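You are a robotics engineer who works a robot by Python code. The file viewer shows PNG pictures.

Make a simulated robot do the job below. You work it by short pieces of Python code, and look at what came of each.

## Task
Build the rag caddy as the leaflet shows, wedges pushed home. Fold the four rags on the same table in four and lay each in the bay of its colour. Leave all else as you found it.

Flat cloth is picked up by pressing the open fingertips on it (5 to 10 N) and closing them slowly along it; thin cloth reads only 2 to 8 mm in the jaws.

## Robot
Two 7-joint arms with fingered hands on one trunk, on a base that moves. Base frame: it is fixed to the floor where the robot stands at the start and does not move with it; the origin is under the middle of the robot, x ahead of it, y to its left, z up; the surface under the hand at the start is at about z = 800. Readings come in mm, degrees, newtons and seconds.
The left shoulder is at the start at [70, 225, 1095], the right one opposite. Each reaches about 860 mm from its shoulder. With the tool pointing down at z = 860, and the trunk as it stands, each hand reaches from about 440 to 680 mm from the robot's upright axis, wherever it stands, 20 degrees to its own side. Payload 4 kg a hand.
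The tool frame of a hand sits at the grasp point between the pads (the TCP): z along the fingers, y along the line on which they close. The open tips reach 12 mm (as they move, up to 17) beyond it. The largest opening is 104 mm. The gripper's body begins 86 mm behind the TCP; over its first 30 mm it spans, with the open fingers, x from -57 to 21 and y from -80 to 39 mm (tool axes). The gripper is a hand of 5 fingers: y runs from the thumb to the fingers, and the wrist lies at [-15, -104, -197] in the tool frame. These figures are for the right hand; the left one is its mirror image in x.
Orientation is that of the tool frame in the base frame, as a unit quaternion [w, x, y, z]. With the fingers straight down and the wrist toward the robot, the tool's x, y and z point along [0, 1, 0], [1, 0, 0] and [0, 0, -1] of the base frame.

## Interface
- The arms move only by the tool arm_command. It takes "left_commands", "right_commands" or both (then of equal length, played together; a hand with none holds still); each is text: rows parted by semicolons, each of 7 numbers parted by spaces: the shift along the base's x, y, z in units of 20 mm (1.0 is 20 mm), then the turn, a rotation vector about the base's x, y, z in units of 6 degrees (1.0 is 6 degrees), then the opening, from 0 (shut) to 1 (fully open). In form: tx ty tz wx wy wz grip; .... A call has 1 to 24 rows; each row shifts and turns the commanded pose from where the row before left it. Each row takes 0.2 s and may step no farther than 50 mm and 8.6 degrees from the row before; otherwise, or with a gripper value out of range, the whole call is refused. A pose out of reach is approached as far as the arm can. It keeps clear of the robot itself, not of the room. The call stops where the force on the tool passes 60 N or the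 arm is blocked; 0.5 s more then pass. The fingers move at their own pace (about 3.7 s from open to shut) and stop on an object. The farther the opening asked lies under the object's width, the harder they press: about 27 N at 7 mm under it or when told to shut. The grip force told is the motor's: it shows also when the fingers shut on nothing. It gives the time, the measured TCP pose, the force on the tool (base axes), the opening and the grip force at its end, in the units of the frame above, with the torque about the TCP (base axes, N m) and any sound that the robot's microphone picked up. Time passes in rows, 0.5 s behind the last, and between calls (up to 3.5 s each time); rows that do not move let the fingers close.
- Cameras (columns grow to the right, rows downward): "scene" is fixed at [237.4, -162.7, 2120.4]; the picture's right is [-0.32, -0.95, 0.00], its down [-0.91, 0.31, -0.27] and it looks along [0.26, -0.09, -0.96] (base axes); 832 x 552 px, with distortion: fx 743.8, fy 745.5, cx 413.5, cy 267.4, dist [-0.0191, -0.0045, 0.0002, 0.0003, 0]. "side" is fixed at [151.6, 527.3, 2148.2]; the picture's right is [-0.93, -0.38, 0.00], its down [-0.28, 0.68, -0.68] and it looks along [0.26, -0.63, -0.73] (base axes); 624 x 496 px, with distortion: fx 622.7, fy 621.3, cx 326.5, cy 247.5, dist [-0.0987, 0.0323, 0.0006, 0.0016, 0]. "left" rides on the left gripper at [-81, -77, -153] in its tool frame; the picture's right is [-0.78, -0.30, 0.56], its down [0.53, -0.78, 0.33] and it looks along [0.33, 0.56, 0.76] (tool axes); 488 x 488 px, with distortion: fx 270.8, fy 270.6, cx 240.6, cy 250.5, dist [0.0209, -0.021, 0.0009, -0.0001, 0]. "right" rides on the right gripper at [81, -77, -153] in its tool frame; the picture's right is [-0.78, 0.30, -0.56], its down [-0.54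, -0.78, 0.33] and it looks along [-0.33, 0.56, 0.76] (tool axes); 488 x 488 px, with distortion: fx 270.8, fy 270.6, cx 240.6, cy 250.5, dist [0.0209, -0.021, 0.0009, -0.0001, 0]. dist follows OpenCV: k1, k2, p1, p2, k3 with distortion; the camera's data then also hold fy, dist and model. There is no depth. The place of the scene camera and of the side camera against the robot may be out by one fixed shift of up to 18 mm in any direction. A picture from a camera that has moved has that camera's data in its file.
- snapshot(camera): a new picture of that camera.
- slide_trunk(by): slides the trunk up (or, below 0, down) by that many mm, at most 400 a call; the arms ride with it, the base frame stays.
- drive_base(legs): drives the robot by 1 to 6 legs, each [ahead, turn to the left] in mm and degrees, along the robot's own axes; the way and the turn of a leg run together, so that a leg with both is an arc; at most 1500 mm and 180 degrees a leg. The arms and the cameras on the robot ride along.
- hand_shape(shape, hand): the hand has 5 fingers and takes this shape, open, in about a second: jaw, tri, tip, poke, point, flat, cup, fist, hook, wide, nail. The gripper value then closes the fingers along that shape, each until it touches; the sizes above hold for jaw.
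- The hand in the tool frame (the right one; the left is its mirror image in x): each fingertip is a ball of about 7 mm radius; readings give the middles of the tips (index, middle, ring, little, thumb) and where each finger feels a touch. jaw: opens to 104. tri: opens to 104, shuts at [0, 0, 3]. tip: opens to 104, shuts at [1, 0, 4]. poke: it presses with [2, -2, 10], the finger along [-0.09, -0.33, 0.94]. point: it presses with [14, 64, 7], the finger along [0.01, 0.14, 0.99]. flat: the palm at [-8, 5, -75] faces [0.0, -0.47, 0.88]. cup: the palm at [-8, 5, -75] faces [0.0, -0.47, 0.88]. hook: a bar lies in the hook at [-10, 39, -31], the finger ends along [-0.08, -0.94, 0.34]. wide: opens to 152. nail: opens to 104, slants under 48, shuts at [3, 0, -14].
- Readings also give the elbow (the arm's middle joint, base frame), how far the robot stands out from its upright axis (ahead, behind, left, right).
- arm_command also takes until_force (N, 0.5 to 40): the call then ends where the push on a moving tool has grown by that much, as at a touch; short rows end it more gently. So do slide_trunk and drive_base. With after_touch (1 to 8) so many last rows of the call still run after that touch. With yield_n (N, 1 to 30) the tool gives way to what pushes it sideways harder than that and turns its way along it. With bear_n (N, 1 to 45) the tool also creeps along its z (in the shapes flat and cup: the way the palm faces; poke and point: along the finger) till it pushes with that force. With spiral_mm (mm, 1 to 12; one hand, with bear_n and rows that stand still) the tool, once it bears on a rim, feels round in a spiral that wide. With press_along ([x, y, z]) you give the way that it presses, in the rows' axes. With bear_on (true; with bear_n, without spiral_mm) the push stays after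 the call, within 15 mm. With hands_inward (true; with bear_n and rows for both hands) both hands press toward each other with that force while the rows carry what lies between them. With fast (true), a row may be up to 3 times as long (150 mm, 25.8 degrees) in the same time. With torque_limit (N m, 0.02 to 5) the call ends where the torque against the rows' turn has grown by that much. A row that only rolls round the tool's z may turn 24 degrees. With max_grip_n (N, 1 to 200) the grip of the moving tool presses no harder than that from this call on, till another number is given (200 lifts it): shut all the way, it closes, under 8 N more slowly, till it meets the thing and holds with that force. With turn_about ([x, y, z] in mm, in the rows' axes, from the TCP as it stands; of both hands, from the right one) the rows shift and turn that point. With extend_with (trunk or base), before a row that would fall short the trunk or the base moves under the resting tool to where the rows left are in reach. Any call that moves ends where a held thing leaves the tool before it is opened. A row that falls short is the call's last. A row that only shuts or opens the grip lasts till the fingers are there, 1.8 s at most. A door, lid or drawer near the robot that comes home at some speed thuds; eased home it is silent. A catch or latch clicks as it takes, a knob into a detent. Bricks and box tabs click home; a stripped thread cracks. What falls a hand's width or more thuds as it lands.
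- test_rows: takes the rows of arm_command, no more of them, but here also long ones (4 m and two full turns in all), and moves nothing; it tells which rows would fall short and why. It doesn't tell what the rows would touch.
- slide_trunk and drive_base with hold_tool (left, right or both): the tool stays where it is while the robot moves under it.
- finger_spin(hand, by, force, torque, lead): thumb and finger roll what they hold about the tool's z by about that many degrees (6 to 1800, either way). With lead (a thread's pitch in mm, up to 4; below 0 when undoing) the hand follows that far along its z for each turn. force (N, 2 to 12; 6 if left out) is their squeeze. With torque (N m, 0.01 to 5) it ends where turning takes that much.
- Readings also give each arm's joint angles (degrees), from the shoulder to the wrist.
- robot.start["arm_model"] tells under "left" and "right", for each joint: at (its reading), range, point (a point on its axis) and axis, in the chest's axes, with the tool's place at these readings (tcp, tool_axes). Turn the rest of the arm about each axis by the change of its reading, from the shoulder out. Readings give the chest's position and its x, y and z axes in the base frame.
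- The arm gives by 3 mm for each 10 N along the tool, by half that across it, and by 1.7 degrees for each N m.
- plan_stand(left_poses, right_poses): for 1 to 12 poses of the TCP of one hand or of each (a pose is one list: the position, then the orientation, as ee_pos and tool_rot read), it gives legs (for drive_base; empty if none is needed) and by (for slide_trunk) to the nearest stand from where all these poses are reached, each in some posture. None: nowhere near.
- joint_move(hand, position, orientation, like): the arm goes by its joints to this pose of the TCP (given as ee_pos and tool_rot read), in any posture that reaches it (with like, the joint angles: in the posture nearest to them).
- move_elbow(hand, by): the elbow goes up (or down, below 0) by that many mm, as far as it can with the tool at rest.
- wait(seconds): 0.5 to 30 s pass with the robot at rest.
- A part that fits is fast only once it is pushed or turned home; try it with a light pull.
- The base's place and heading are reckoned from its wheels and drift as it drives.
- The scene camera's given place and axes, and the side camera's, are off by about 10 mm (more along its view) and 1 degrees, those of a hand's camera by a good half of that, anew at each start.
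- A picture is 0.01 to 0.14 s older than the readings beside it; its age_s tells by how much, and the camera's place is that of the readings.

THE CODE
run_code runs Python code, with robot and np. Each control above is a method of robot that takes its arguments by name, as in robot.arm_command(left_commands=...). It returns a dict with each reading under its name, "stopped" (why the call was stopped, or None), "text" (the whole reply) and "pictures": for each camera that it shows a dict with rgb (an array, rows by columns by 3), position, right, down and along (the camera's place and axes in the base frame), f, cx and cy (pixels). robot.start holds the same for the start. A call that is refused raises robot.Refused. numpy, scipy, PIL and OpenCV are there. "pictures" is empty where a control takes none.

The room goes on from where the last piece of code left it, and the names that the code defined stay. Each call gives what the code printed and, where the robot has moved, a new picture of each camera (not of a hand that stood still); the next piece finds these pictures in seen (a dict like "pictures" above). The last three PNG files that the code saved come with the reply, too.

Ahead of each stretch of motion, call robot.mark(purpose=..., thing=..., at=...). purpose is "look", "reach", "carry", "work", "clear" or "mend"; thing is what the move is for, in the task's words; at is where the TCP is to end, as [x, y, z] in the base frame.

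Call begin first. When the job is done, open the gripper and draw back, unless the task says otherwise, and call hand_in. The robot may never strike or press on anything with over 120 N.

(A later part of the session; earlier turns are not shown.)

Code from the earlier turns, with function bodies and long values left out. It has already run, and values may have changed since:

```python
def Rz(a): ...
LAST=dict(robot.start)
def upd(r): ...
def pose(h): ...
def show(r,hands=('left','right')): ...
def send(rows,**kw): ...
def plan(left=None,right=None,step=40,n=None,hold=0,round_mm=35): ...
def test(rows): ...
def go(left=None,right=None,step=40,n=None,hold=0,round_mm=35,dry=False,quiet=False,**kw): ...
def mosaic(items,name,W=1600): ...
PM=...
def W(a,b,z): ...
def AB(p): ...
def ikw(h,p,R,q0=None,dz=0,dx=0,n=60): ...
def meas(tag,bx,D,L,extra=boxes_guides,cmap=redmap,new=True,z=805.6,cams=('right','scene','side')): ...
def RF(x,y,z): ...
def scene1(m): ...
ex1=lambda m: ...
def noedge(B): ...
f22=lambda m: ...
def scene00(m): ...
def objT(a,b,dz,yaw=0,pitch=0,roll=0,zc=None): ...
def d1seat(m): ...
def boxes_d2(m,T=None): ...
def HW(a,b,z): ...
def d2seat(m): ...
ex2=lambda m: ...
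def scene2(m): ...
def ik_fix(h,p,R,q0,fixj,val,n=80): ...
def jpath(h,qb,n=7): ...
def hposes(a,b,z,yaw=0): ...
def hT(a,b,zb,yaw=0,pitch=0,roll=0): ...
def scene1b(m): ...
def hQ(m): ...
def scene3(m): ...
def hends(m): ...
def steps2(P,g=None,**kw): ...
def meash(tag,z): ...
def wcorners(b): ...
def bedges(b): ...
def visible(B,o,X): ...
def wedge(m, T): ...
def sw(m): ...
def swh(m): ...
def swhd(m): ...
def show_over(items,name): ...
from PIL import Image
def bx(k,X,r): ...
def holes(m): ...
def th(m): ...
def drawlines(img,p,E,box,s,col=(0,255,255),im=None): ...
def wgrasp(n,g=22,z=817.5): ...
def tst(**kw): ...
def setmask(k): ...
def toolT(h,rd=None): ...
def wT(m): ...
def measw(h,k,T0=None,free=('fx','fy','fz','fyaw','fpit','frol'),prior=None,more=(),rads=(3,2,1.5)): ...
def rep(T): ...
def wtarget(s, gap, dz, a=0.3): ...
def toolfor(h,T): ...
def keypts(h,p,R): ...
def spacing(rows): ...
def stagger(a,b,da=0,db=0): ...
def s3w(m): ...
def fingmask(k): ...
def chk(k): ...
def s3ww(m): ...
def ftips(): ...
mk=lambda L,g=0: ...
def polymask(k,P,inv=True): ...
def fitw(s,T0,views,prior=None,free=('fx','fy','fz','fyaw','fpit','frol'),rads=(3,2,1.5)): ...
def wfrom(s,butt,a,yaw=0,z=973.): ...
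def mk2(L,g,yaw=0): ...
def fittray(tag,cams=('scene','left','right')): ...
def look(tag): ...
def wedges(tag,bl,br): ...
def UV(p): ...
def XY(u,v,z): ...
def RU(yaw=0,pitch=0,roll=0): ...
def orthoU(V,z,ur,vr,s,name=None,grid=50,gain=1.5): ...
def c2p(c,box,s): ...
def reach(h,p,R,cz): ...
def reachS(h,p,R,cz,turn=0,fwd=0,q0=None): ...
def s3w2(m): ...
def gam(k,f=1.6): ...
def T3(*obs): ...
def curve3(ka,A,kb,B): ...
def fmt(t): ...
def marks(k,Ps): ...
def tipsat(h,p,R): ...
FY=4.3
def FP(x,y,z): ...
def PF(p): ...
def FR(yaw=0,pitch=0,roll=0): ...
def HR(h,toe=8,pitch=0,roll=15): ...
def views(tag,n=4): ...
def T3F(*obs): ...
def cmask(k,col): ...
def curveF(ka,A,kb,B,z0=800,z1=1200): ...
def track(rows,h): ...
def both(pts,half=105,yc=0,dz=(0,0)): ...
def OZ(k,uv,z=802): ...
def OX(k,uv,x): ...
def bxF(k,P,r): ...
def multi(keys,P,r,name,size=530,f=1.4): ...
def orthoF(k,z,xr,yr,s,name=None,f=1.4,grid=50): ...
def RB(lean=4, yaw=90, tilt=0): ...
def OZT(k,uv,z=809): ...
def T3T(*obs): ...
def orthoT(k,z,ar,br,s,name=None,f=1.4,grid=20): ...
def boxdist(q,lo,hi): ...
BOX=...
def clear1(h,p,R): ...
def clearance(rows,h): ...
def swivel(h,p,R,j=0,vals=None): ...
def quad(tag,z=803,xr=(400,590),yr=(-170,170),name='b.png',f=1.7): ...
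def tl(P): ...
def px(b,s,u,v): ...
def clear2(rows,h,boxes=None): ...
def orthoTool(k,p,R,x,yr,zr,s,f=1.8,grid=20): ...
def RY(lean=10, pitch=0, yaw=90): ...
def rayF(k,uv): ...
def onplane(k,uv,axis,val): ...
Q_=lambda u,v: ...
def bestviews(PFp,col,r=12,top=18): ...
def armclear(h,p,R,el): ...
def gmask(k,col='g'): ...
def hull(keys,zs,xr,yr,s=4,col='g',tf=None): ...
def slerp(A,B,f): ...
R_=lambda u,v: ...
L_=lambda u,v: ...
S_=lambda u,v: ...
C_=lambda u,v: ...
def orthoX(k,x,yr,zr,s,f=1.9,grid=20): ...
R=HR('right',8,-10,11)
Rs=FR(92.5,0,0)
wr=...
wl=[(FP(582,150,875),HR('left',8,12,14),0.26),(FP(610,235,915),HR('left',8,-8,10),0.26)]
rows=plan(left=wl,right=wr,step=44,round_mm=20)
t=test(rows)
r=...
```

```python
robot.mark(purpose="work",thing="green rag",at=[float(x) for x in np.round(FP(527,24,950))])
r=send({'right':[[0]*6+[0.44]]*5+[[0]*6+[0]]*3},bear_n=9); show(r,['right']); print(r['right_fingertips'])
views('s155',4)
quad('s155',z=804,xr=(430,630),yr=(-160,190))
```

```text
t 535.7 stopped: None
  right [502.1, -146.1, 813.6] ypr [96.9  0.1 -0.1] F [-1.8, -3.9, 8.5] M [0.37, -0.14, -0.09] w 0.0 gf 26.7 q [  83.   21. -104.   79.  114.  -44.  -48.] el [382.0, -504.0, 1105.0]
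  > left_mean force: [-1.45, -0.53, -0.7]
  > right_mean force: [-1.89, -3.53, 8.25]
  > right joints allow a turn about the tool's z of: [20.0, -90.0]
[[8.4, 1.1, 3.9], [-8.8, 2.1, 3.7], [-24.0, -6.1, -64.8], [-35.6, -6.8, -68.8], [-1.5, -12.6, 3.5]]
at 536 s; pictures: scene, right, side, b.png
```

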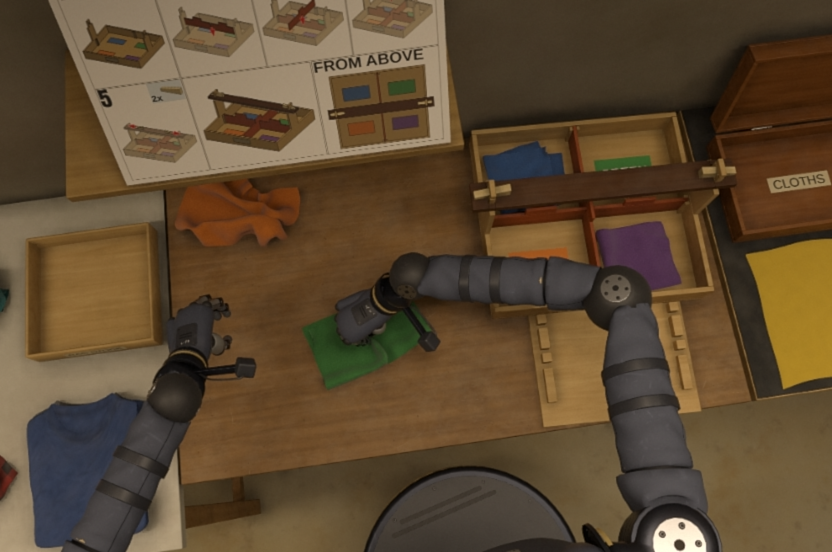

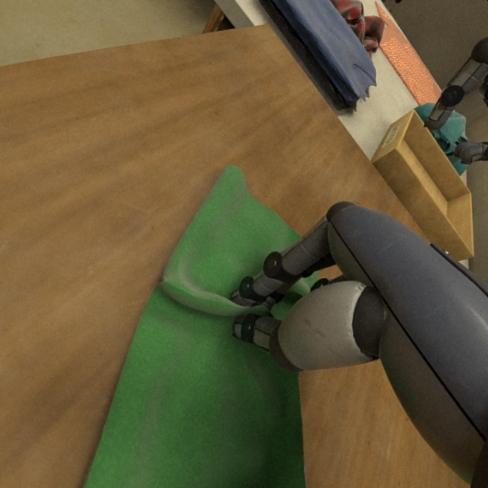

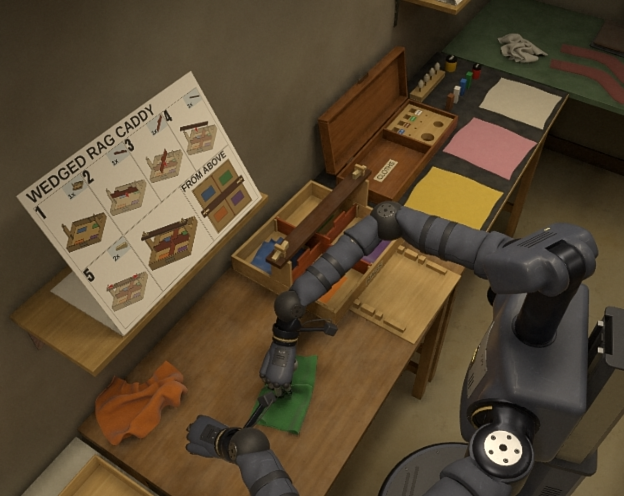

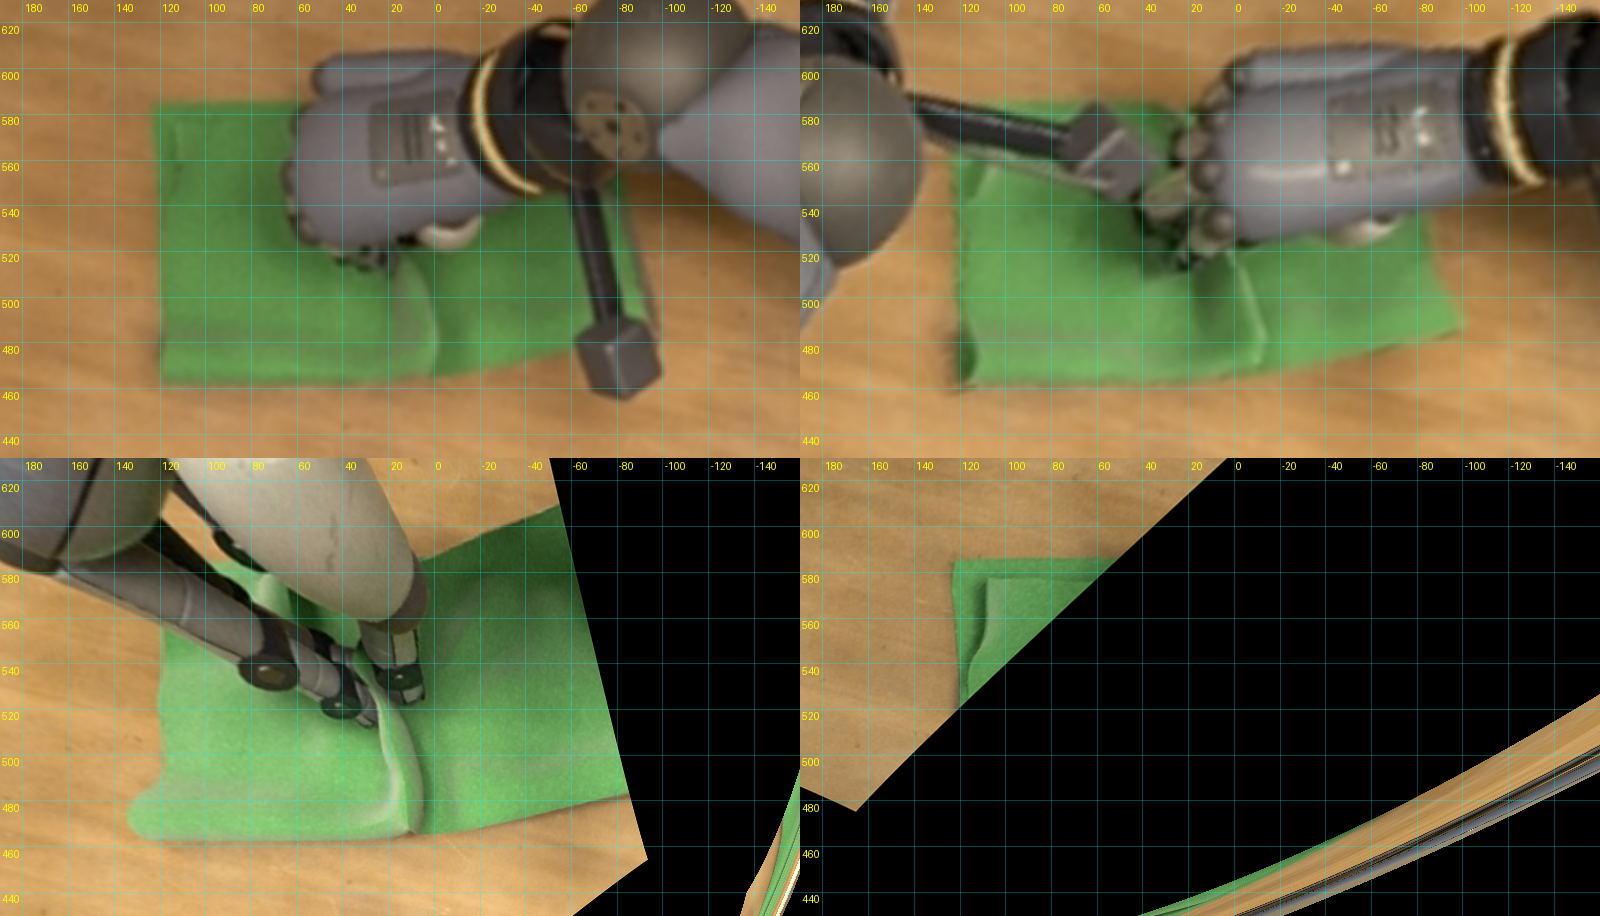

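```python
r=go(right=[(FP(527,24,955),Rs,0)],step=20)
views('s156',2); views('s156',6)
multi(['s156_right','s156_side','s156_scene'],(527,24,890),130,'a.png',size=530,f=1.8)
mosaic([(gam('s156_scene',1.6),(670,90,790,250),5),(gam('s156_side',1.6),(320,120,440,220),8)],'b.png')
```

```text
t 537.9 stopped: None
  right [503.2, -147.1, 949.1] ypr [96.9  0.1  0.1] F [-0.9, 0.3, -3.3] M [0.17, 0.17, -0.17] w 0.0 gf 26.9 q [ 95.  24. -98.  85. 119. -54. -41.] el [381.0, -519.0, 1177.0]
  > right joints allow a turn about the tool's z of: [210.0, -120.0]
s156_right (61, 169, 359, 468) 1.78
s156_side (228, 318, 338, 427) 4.82
s156_scene (284, 250, 436, 402) 3.49
at 540 s; pictures: scene, right, side, a.png, b.png
```

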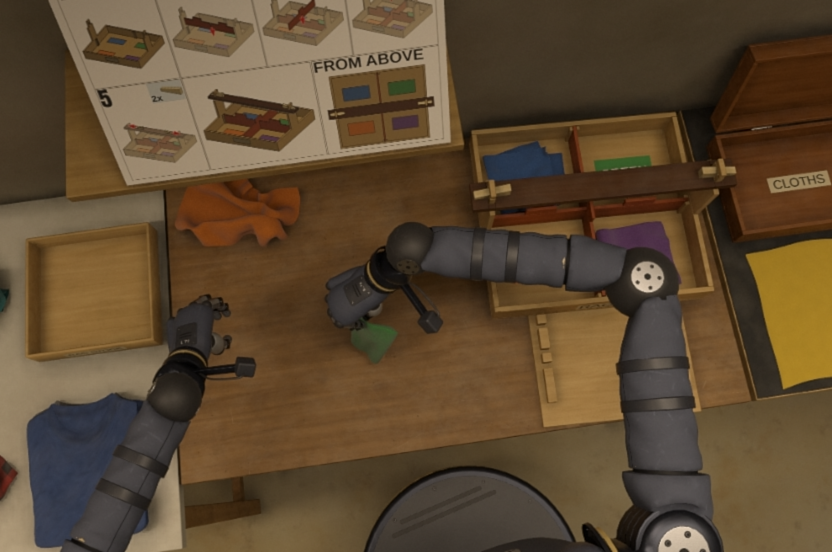

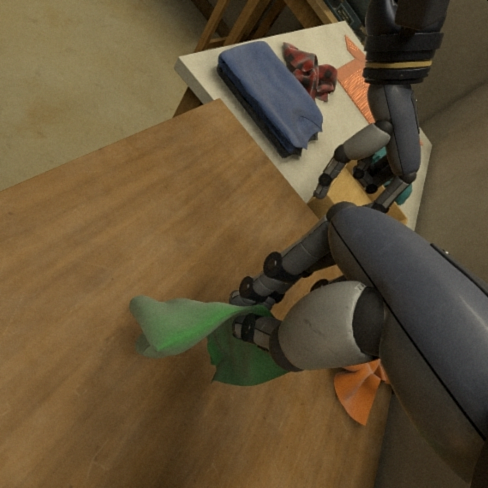

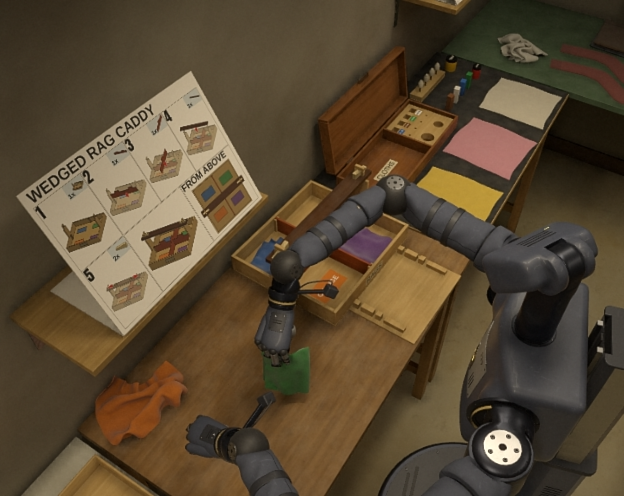

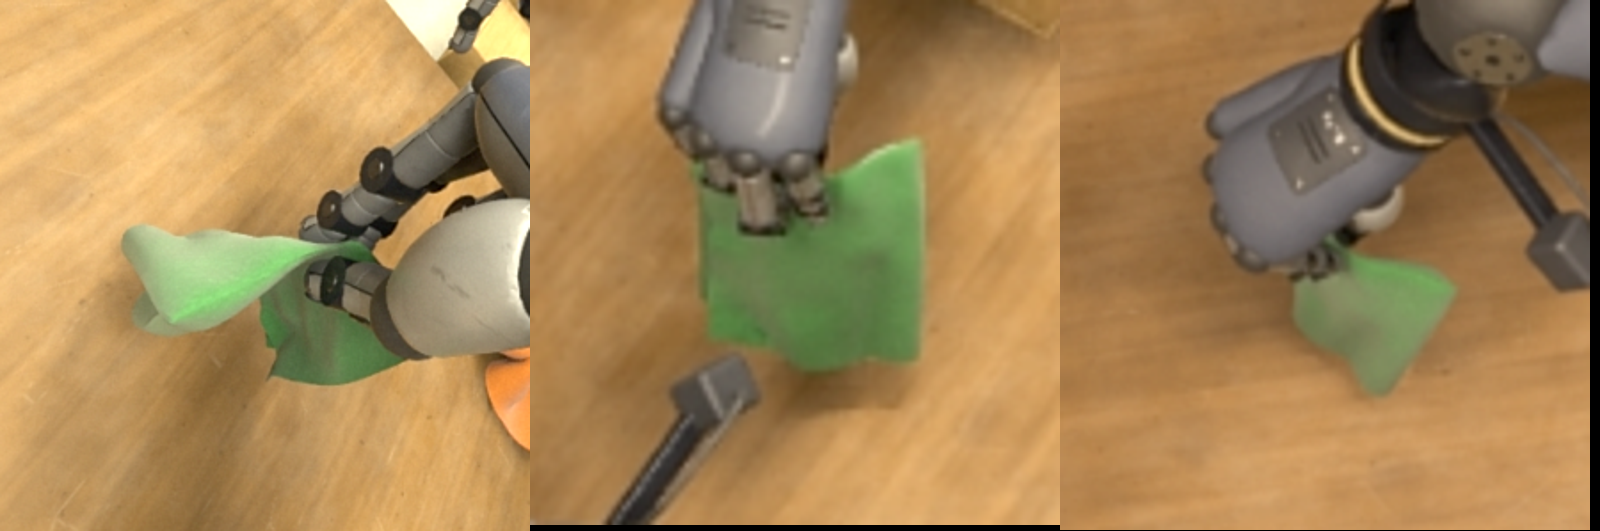

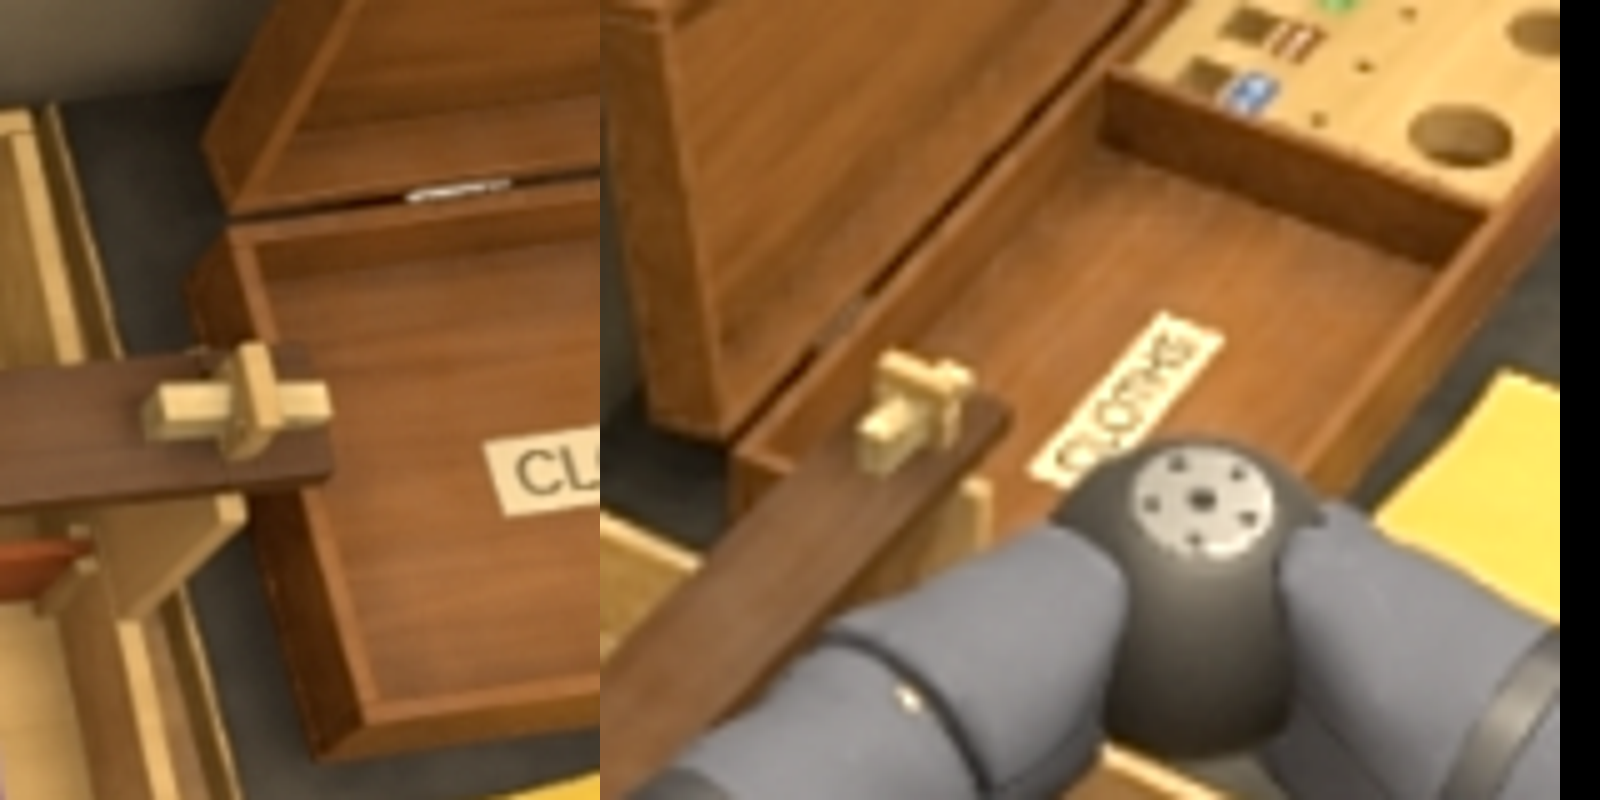

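```python
print('box top corner',T3T(('s156_scene',px((670,90),5,232,230)),('s156_side',px((320,120),8,135,452))))
print('lid low back',T3T(('s156_scene',px((670,90),5,205,145)),('s156_side',px((320,120),8,50,425))))
print('lid top',T3T(('s156_scene',(749.5,45.5)),('s156_side',(326,122))))
R_=lambda u,v:('s156_right',px((61,169),1.78,u,v)); S_=lambda u,v:('s156_side',px((228,318),4.82,u-530,v)); C_=lambda u,v:('s156_scene',px((284,250),3.49,u-1060,v))
p,R=pose('right')
def tool(P): return np.round(R.T@(FP(*P[0])-p)),P[1]
print('finger tail fold side',tool(T3F(R_(128,232),S_(917,360),C_(1378,395))))
print('top fold side',tool(T3F(R_(172,322),S_(917,140),C_(1455,288))))
print('thumb tail fold side',[np.round(R.T@(FP(*OZ(*R_(140,325),z))-p)) for z in (830,840)])
print('open side tails',[np.round(R.T@(FP(*OZ(*R_(u,v),832))-p)) for u,v in ((270,378),(268,345))])
print('open side finger tail',np.round(R.T@(FP(*OZ(*S_(710,340),832))-p)),'mid',np.round(R.T@(FP(*OZ(*S_(815,372),830))-p)))
```

```text
box top corner (array([ 123.8, -266.4,  847.3]), [0.2, 0.2])
lid low back (array([ 163.1, -266. ,  842. ]), [1.2, 1.2])
lid top (array([ 177.5, -262. , 1044.7]), [12.7, 12.7])
finger tail fold side (array([ 57.,   3., 118.]), [0.2, 0.5, 0.5])
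top fold side (array([ 46., -47.,   1.]), [0.6, 0.8, 0.4])
thumb tail fold side [array([ 29., -35., 119.]), array([ 31., -36., 109.])]
open side tails [array([-50., -32., 117.]), array([-42., -17., 117.])]
open side finger tail [-44.  20. 117.] mid [ 11.  22. 119.]
at 540 s; pictures: none, as the robot has not moved
```

```python
BOX_ALL=BOX+[([-28,254,1213],[230,1000,1700]),([190,-1000,700],[300,1000,1700]),([115,-900,800],[260,-258,1150]),([-100,-900,700],[130,-262,850])]
p,R=pose('right'); el=np.array(LAST['right_elbow']); dv=Rz(FY)@np.array([135.,0,0])
print(AB(p+dv),AB(el+dv),armclear('right',p+dv,R,el+dv))
for dx in (115,135,150):
  for P_,R_ in [(W(95,290,985),RY(0,5,92)),(W(95,-225,992),RY(0,38)),(W(95,-225,950),RY(0,38)),(W(92,-120,895),RY(3,20)),(W(88,-54,848),RY(6,6))]:
    q,e,a_,mg,el_=ikw('right',P_,R_,dx=dx,q0=[80,50,-80,50,105,-85,-70]); print(dx,np.round(AB(P_)),np.round(q),round(e,1),round(a_,1),round(mg),np.round(AB(el_)))
```

```text
[-54.  465.5 949.1] [ -93.5   76.  1177. ] (8, np.float64(0.36), 11)
115 [ 95. 290. 985.] [ 85.  34. -73.  63. 104. -80. -49.] 0.0 0.0 35 [-123.    9. 1135.]
115 [  95. -225.  992.] [ 99.  61. -95.  36.  89. -96. -98.] 0.0 0.0 19 [-193. -124. 1181.]
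115 [  95. -225.  950.] [ 92.  62. -91.  38.  89. -92. -97.] 0.0 0.0 23 [-195. -128. 1160.]
115 [  92. -120.  895.] [ 82.  60. -83.  42. 104. -91. -92.] 0.0 0.0 24 [-190. -122. 1130.]
115 [ 88. -54. 848.] [ 70.  55. -69.  37. 110. -91. -93.] 0.0 0.0 24 [-182. -102. 1090.]
135 [ 95. 290. 985.] [ 85.  38. -73.  70. 104. -78. -45.] 0.0 0.0 37 [-109.   -6. 1133.]
135 [  95. -225.  992.] [101.  66. -96.  45.  89. -96. -95.] 0.0 0.0 19 [-196. -141. 1179.]
135 [  95. -225.  950.] [ 93.  67. -91.  47.  89. -92. -94.] 0.0 0.0 23 [-198. -145. 1160.]
135 [  92. -120.  895.] [ 81.  65. -82.  50. 105. -90. -89.] 0.0 0.0 25 [-191. -138. 1131.]
135 [ 88. -54. 848.] [ 67.  61. -68.  46. 112. -89. -90.] 0.0 0.0 26 [-183. -122. 1090.]
150 [ 95. 290. 985.] [ 84.  41. -73.  75. 104. -78. -43.] 0.0 0.0 37 [-100.  -15. 1132.]
150 [  95. -225.  992.] [102.  70. -96.  51.  89. -96. -93.] 0.0 0.0 19 [-197. -151. 1178.]
150 [  95. -225.  950.] [ 93.  71. -91.  52.  89. -92. -92.] 0.0 0.0 23 [-199. -154. 1159.]
150 [  92. -120.  895.] [ 80.  69. -82.  55. 105. -89. -87.] 0.0 0.0 26 [-192. -147. 1132.]
150 [ 88. -54. 848.] [ 65.  64. -67.  52. 113. -88. -88.] 0.0 0.0 27 [-184. -133. 1092.]
at 540 s; pictures: none, as the robot has not moved
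```

```python
robot.mark(purpose="carry",thing="green rag",at=[float(x) for x in np.round(W(88,-54,848))])
rows=plan(right=[(W(-135,290,965),RY(0,5,92),0)],step=36); print(test(rows)[:40],min(clear2(rows,'right')))
r=send(rows); p,R=pose('right'); el=np.array(LAST['right_elbow']); dv=Rz(FY)@np.array([115.,0,0])
ac=armclear('right',p+dv,R,el+dv); print(AB(p),AB(el),ac)
if ac[0]>20:
    r=upd(robot.drive_base(legs=[[115,0]])); show(r); print(r['text'].split('robot x')[1][:40],AB(pose('right')[0]))
    views('s157',4)
    Image.fromarray(orthoT('s157_scene',858.6,(-190,200),(-220,220),2)).save('b.png')
```

```text
every row is in reach
right fingertips a (62, 19, 11)
[-134.6  289.8  965.6] [-253.9  -73.  1203. ] (-2, np.float64(0.0), 11)
at 542 s; pictures: scene, right, side
```

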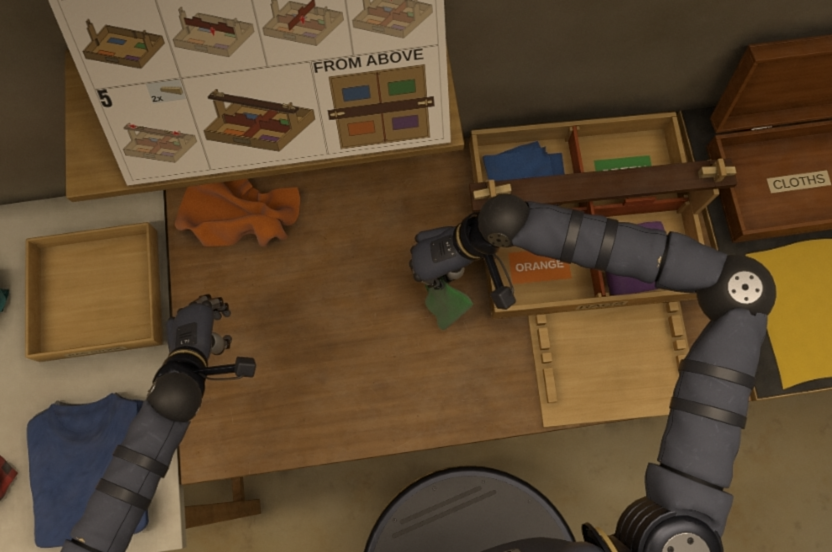

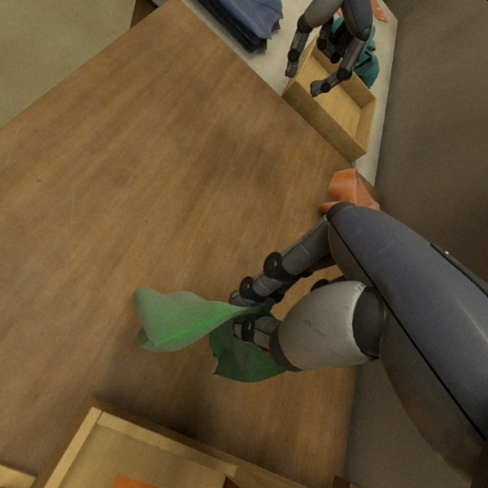

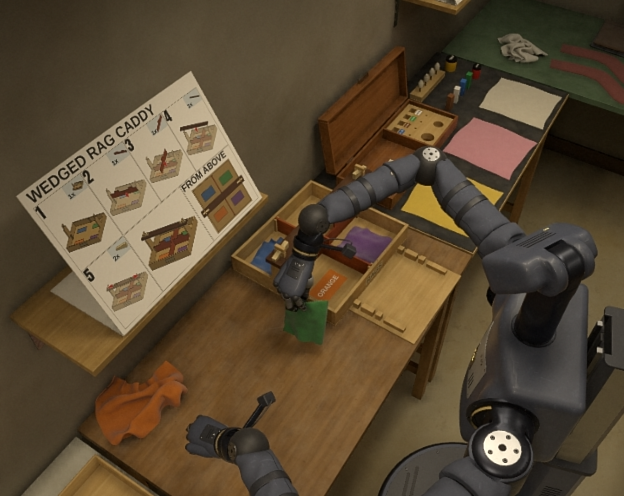

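```python
rows=plan(right=[(W(-80,275,952),RY(0,-5,92),0)],step=30); print(test(rows)[:40],min(clear2(rows,'right')))
r=send(rows); p,R=pose('right'); el=np.array(LAST['right_elbow'])
ac=min(armclear('right',p+dv*f,R,el+dv*f) for f in (0.5,0.75,1)); hc=min(clear2({'right':[list(dv/200)+[0,0,0,0]]*10},'right')); print(AB(p),AB(el),ac,hc)
if ac[0]>20 and hc[0]>15:
    r=upd(robot.drive_base(legs=[[115,0]])); show(r); print(r['text'].split('robot x')[1][:40],AB(pose('right')[0]))
    views('s157',4)
    Image.fromarray(gam('s157_right',1.7)).resize((976,976),Image.LANCZOS).save('c.png')
```

```text
every row is in reach
right fingertips a (57, 1, 0)
[-80.5 275.6 951.3] [-255.   -86.6 1162. ] (51, np.float64(0.0), 11) (25, 2, 1)
t 545.9 stopped: None
  left [686.4, 78.4, 913.6] ypr [ -3.8  -7.6 -10.1] F [-0.9, -1.0, -1.3] M [0.03, -0.16, 0.11] w 27.4 gf 0.0 q [ 88.  59. -98. 103.  60. -41.  53.] el [311.0, 316.0, 1140.0]
  right [687.8, -308.7, 950.7] ypr [79.7 -5.  -0.1] F [-2.9, 0.7, -2.0] M [0.0, -0.28, -0.11] w 0.0 gf 27.2 q [ 94.  46. -97.  85. 123. -54. -48.] el [437.0, -625.0, 1163.0]
, y, heading: [92.1, -199.9, 4.1]
stands [ 31.7 308.5 950.7]
at 548 s; pictures: scene, right, left, side, c.png
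```

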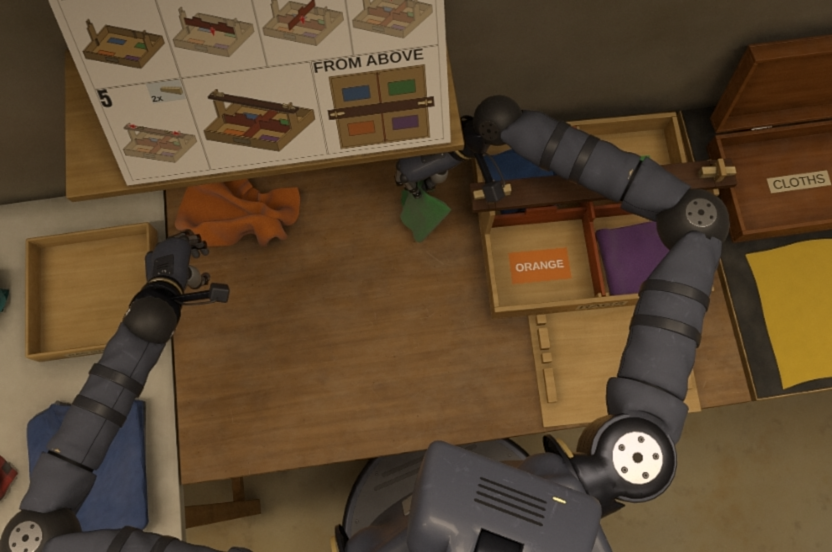

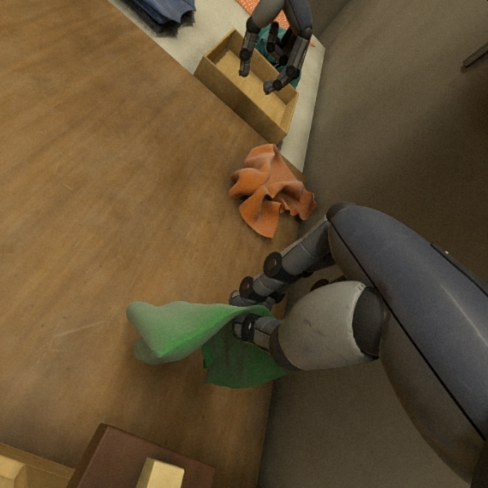

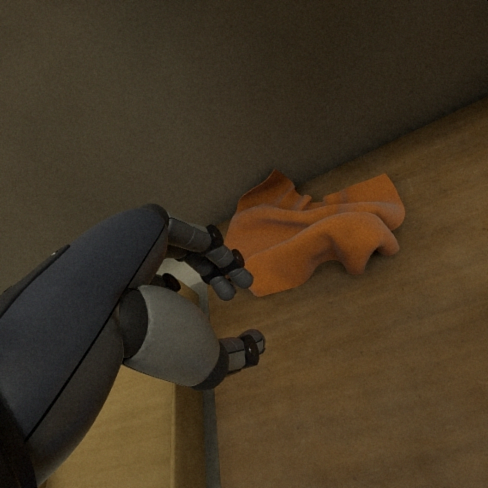

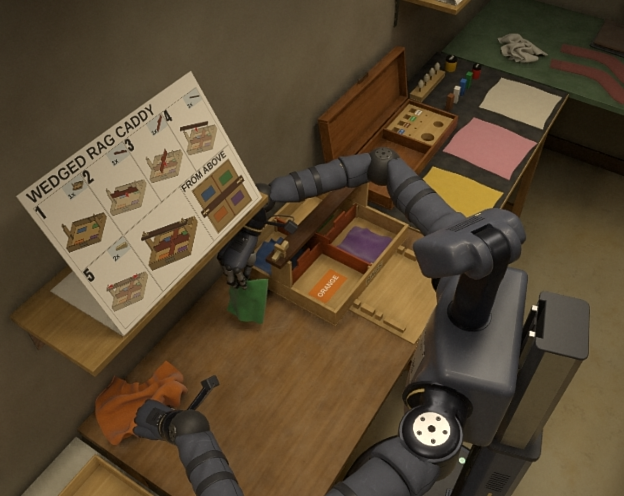

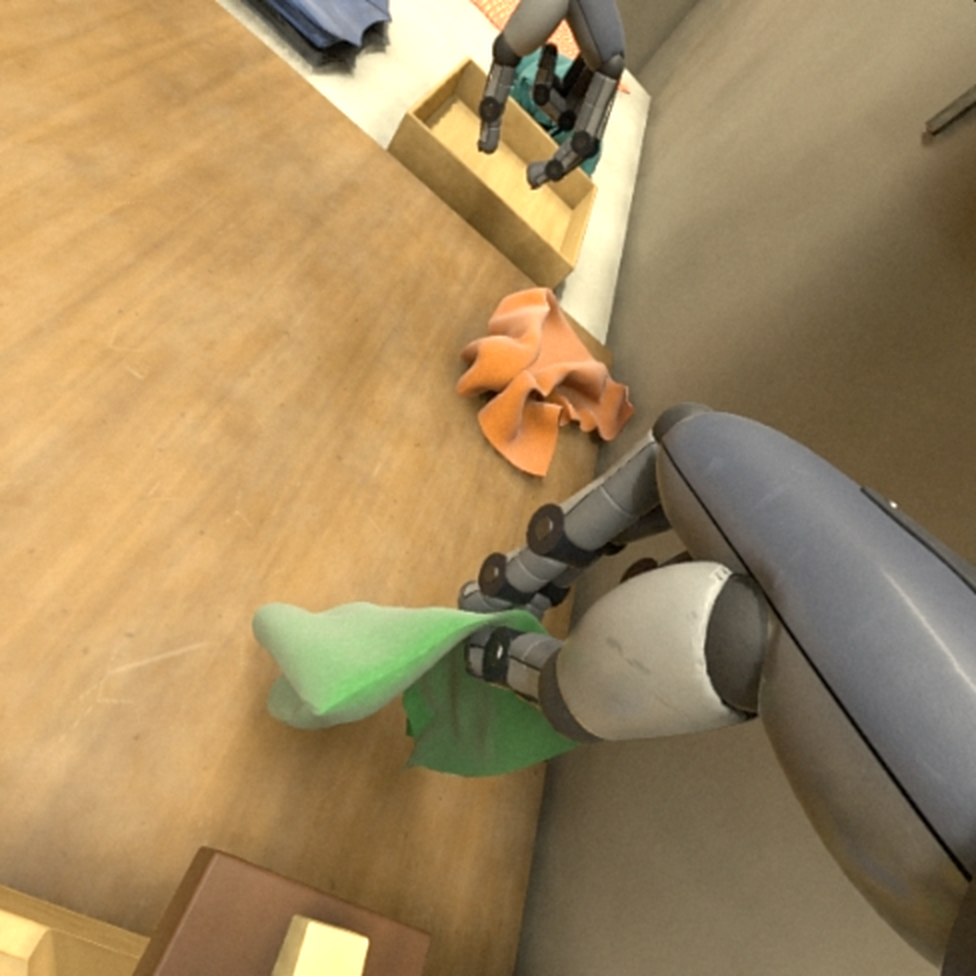

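```python
wG=[(W(97,290,972),RY(0,-5,91),0),(W(98,225,997),RY(0,-4,90),0),(W(98,100,997),RY(0,8,90),0),(W(98,-120,997),RY(0,28,90),0),(W(98,-226,996),RY(0,38,90),0),(W(96,-228,948),RY(0,38,90),0)]
rows=plan(right=wG,step=40,round_mm=36)
t=test(rows); cl=clear2(rows,'right'); print(len(rows['right']),t[:60],cl)
if t.startswith('every') and min(c[0] for c in cl)>18:
    r=send(rows); show(r,['right']); print(AB(pose('right')[0]))
    views('s158',2);views('s158',8)
    P=PF(W(90,-200,880))
    multi(['s158_right','s158_side','s158_scene'],P,130,'a.png',size=530,f=2.0)
    orthoT('s158_right',858.6,(-20,200),(-290,10),3.5,name='c.png')
```

```text
18 every row is in reach
right fingertips at the last pose, as  [(51, 2, 1), (41, 16, 12), (30, 16, 12), (31, 15, 12), (31, 15, 12), (31, 15, 12), (30, 15, 12), (30, 15, 12), (30, 16, 12), (31, 15, 12), (31, 15, 12), (31, 15, 12), (31, 15, 12), (31, 15, 12), (31, 15, 12), (23, 0, 13), (21, 0, 13), (21, 0, 13)]
t 551.9 stopped: None
  right [634.6, -846.2, 948.2] ypr [77.4 38.  -0.2] F [-3.2, 0.6, 0.6] M [-0.11, -0.53, 0.27] w 0.0 gf 27.5 q [  99.   62. -106.   38.   98.  -88.  -98.] el [372.0, -686.0, 1172.9]
  > right joints allow a turn about the tool's z of: [240.0, -10.0]
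[  95.  -227.9  948.2]
s158_right (98, 103, 387, 392) 1.83
s158_side (291, 141, 376, 225) 6.24
s158_scene (625, 81, 756, 213) 4.05
at 553 s; pictures: scene, right, side, a.png, c.png
```

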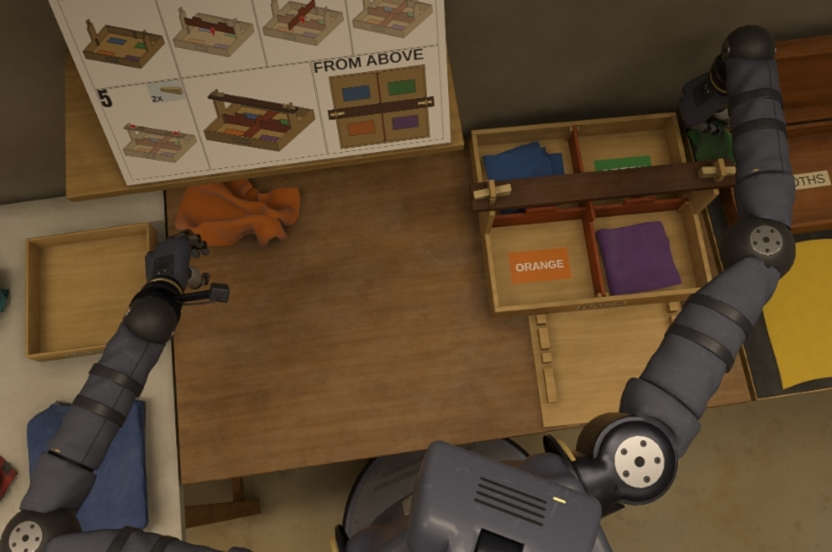

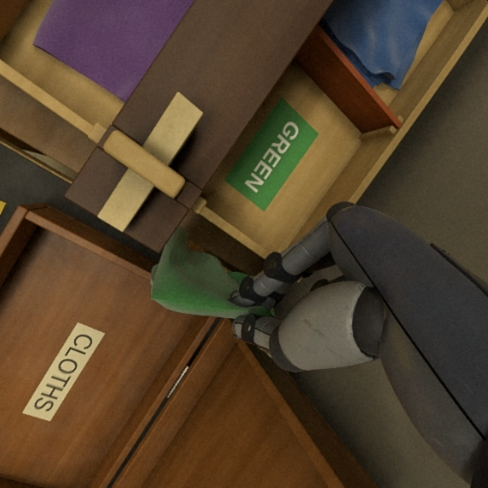

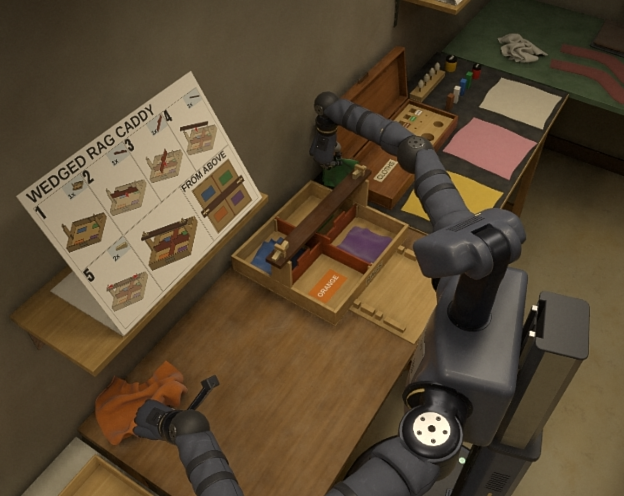

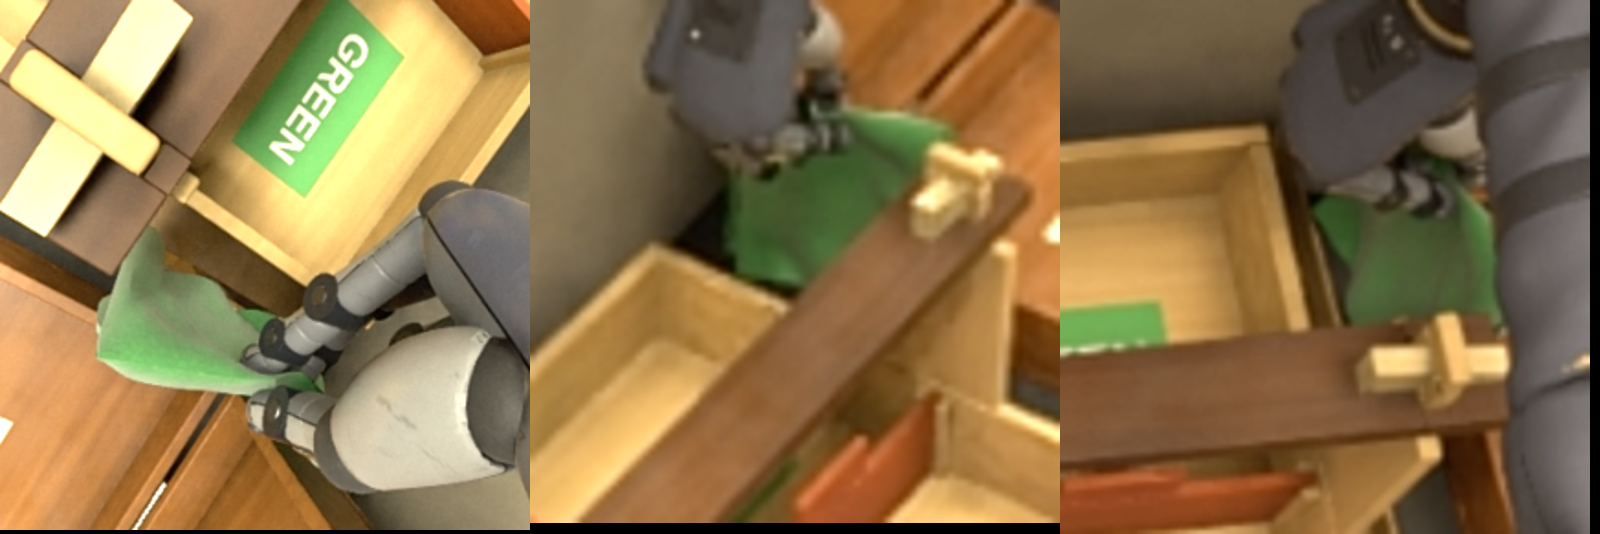

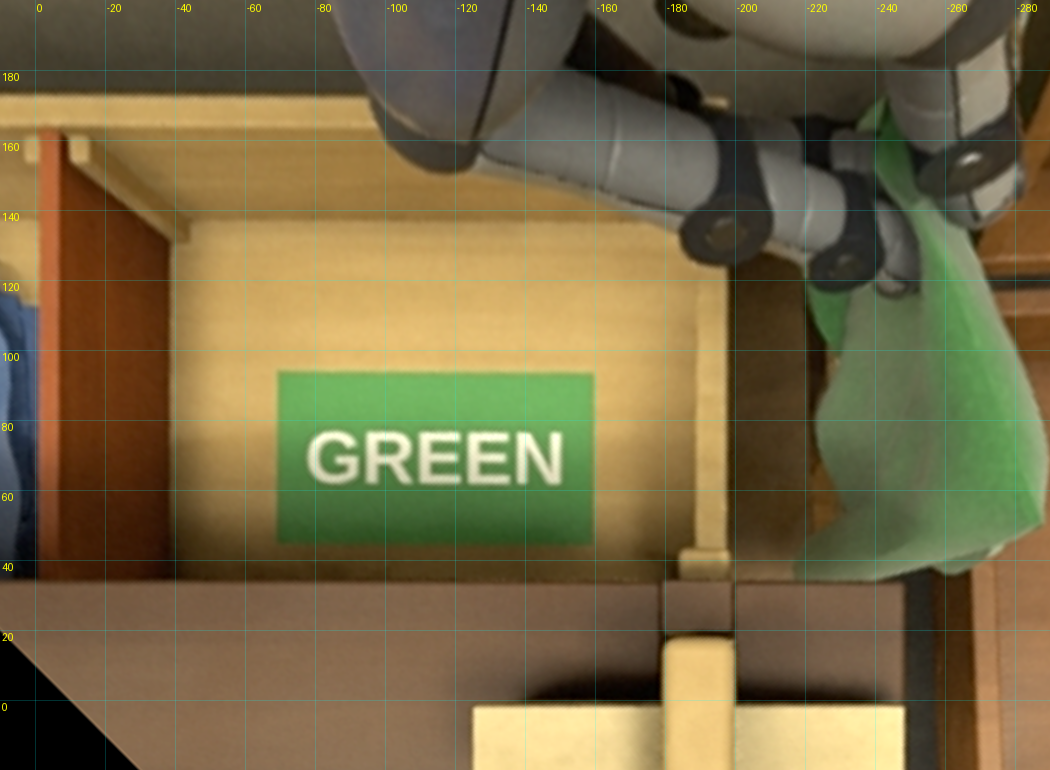

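```python
PM['tx'],PM['ty']=W(-2,-3,0)[:2]
wH=[(W(99,-190,940),RY(0,34),0),(W(99,-150,928),RY(1,27),0),(W(98,-120,898),RY(2,20),0),(W(96,-98,875),RY(3,14),0),(W(93,-76,857),RY(4,9),0),(W(91,-56,847),RY(4,6),0)]
rows=plan(right=wH,step=22,round_mm=20)
t=test(rows); print(len(rows['right']),t[:60]); cl=clear2(rows,'right'); print(cl)
if t.startswith('every') and min(c[0] for c in cl)>12:
    r=send(rows); show(r,['right']); p,R=pose('right'); print(AB(p),armclear('right',p,R,np.array(r['right_elbow'])))
    views('s159',8)
    a=orthoT('s159_right',810,(-10,190),(-210,10),3.6); b=orthoT('s159_scene',810,(-10,190),(-210,10),3.6)
    Image.fromarray(np.hstack([a,b])).save('c.png')
```

```text
11 every row is in reach
right fingertips at the last pose, as 
[(30, 0, 13), (30, 15, 12), (29, 15, 12), (27, 16, 12), (25, 19, 12), (24, 19, 12), (23, 19, 12), (22, 19, 12), (17, 18, 2), (18, 18, 2), (17, 18, 0)]
t 555.2 stopped: None
  right [664.5, -680.3, 847.9] ypr [78.4  5.7  4.1] F [0.4, -0.7, 0.4] M [0.07, -0.02, 0.04] w 0.0 gf 26.5 q [ 80.  58. -94.  40. 128. -84. -96.] el [387.0, -674.0, 1116.0]
  > right joints allow a turn about the tool's z of: [240.0, -10.0]
[ 90.7 -56.5 847.9] (21, np.float64(0.0), 12)
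at 555 s; pictures: scene, right, side, c.png
```

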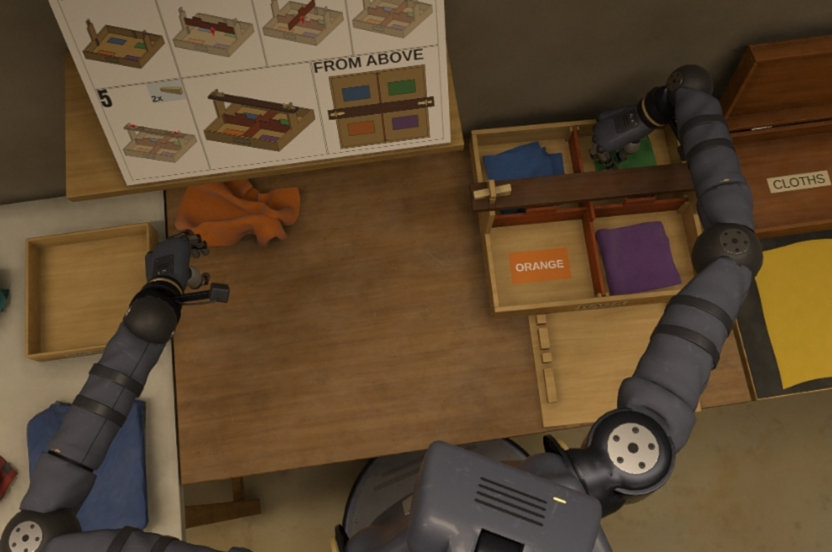

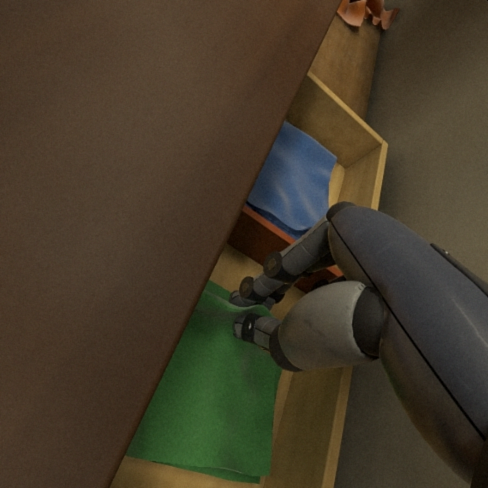

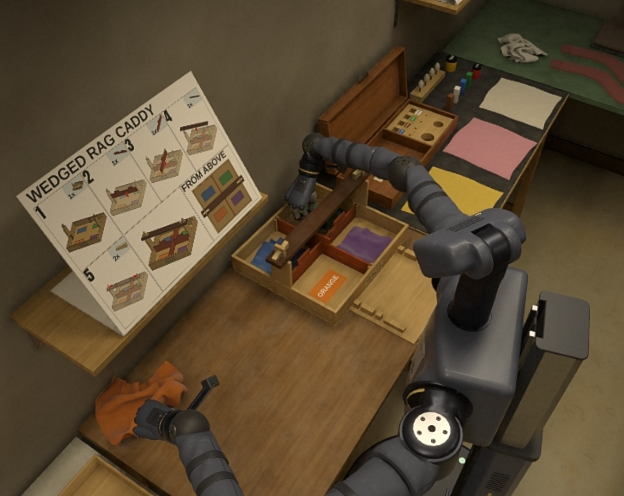

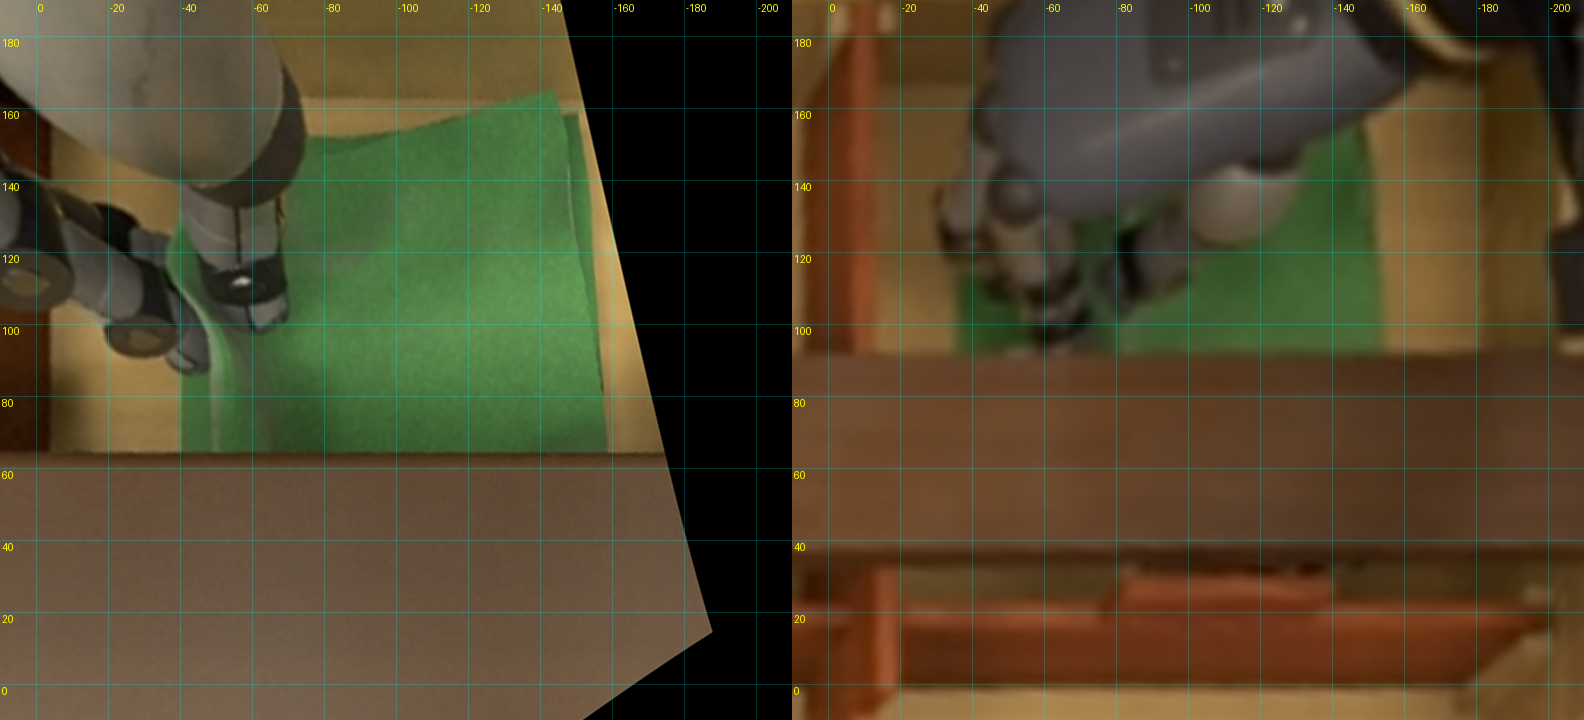

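```python
robot.mark(purpose="clear",thing="green rag",at=[float(x) for x in np.round(W(92,-30,915))])
r=send({'right':[[0]*6+[0.2]]})
wI=[(W(91,-46,866),RY(4,6),0.22),(W(92,-30,885),RY(3,6),0.22),(W(92,-20,915),RY(2,6),0.22)]
rows=plan(right=wI,step=16,round_mm=10); print(clear2(rows,'right'))
r=send(rows); show(r,['right']); print(AB(pose('right')[0]))
views('s160',2);views('s160',8)
a=orthoT('s160_right',810,(-10,190),(-210,10),3.6); b=orthoT('s160_scene',810,(-10,190),(-210,10),3.6)
Image.fromarray(np.hstack([a,b])).save('b.png')
Image.fromarray(gam('s160_right',2.0)).resize((976,976),Image.LANCZOS).save('c.png')
```

```text
[(23, 10, 10), (23, 10, 10), (25, 19, 12), (27, 9, 10), (28, 19, 12), (30, 19, 12), (30, 19, 12)]
t 558.3 stopped: None
  right [673.7, -645.2, 915.0] ypr [77.7  6.   2.1] F [-3.0, -2.0, -1.8] M [0.34, -0.45, -0.22] w 22.3 gf 0.0 q [ 90.  62. -96.  54. 125. -83. -84.] el [371.0, -688.0, 1148.0]
  > right joints allow a turn about the tool's z of: [250.0, -40.0]
[ 92.1 -20.2 915. ]
at 558 s; pictures: scene, right, side, b.png, c.png
```

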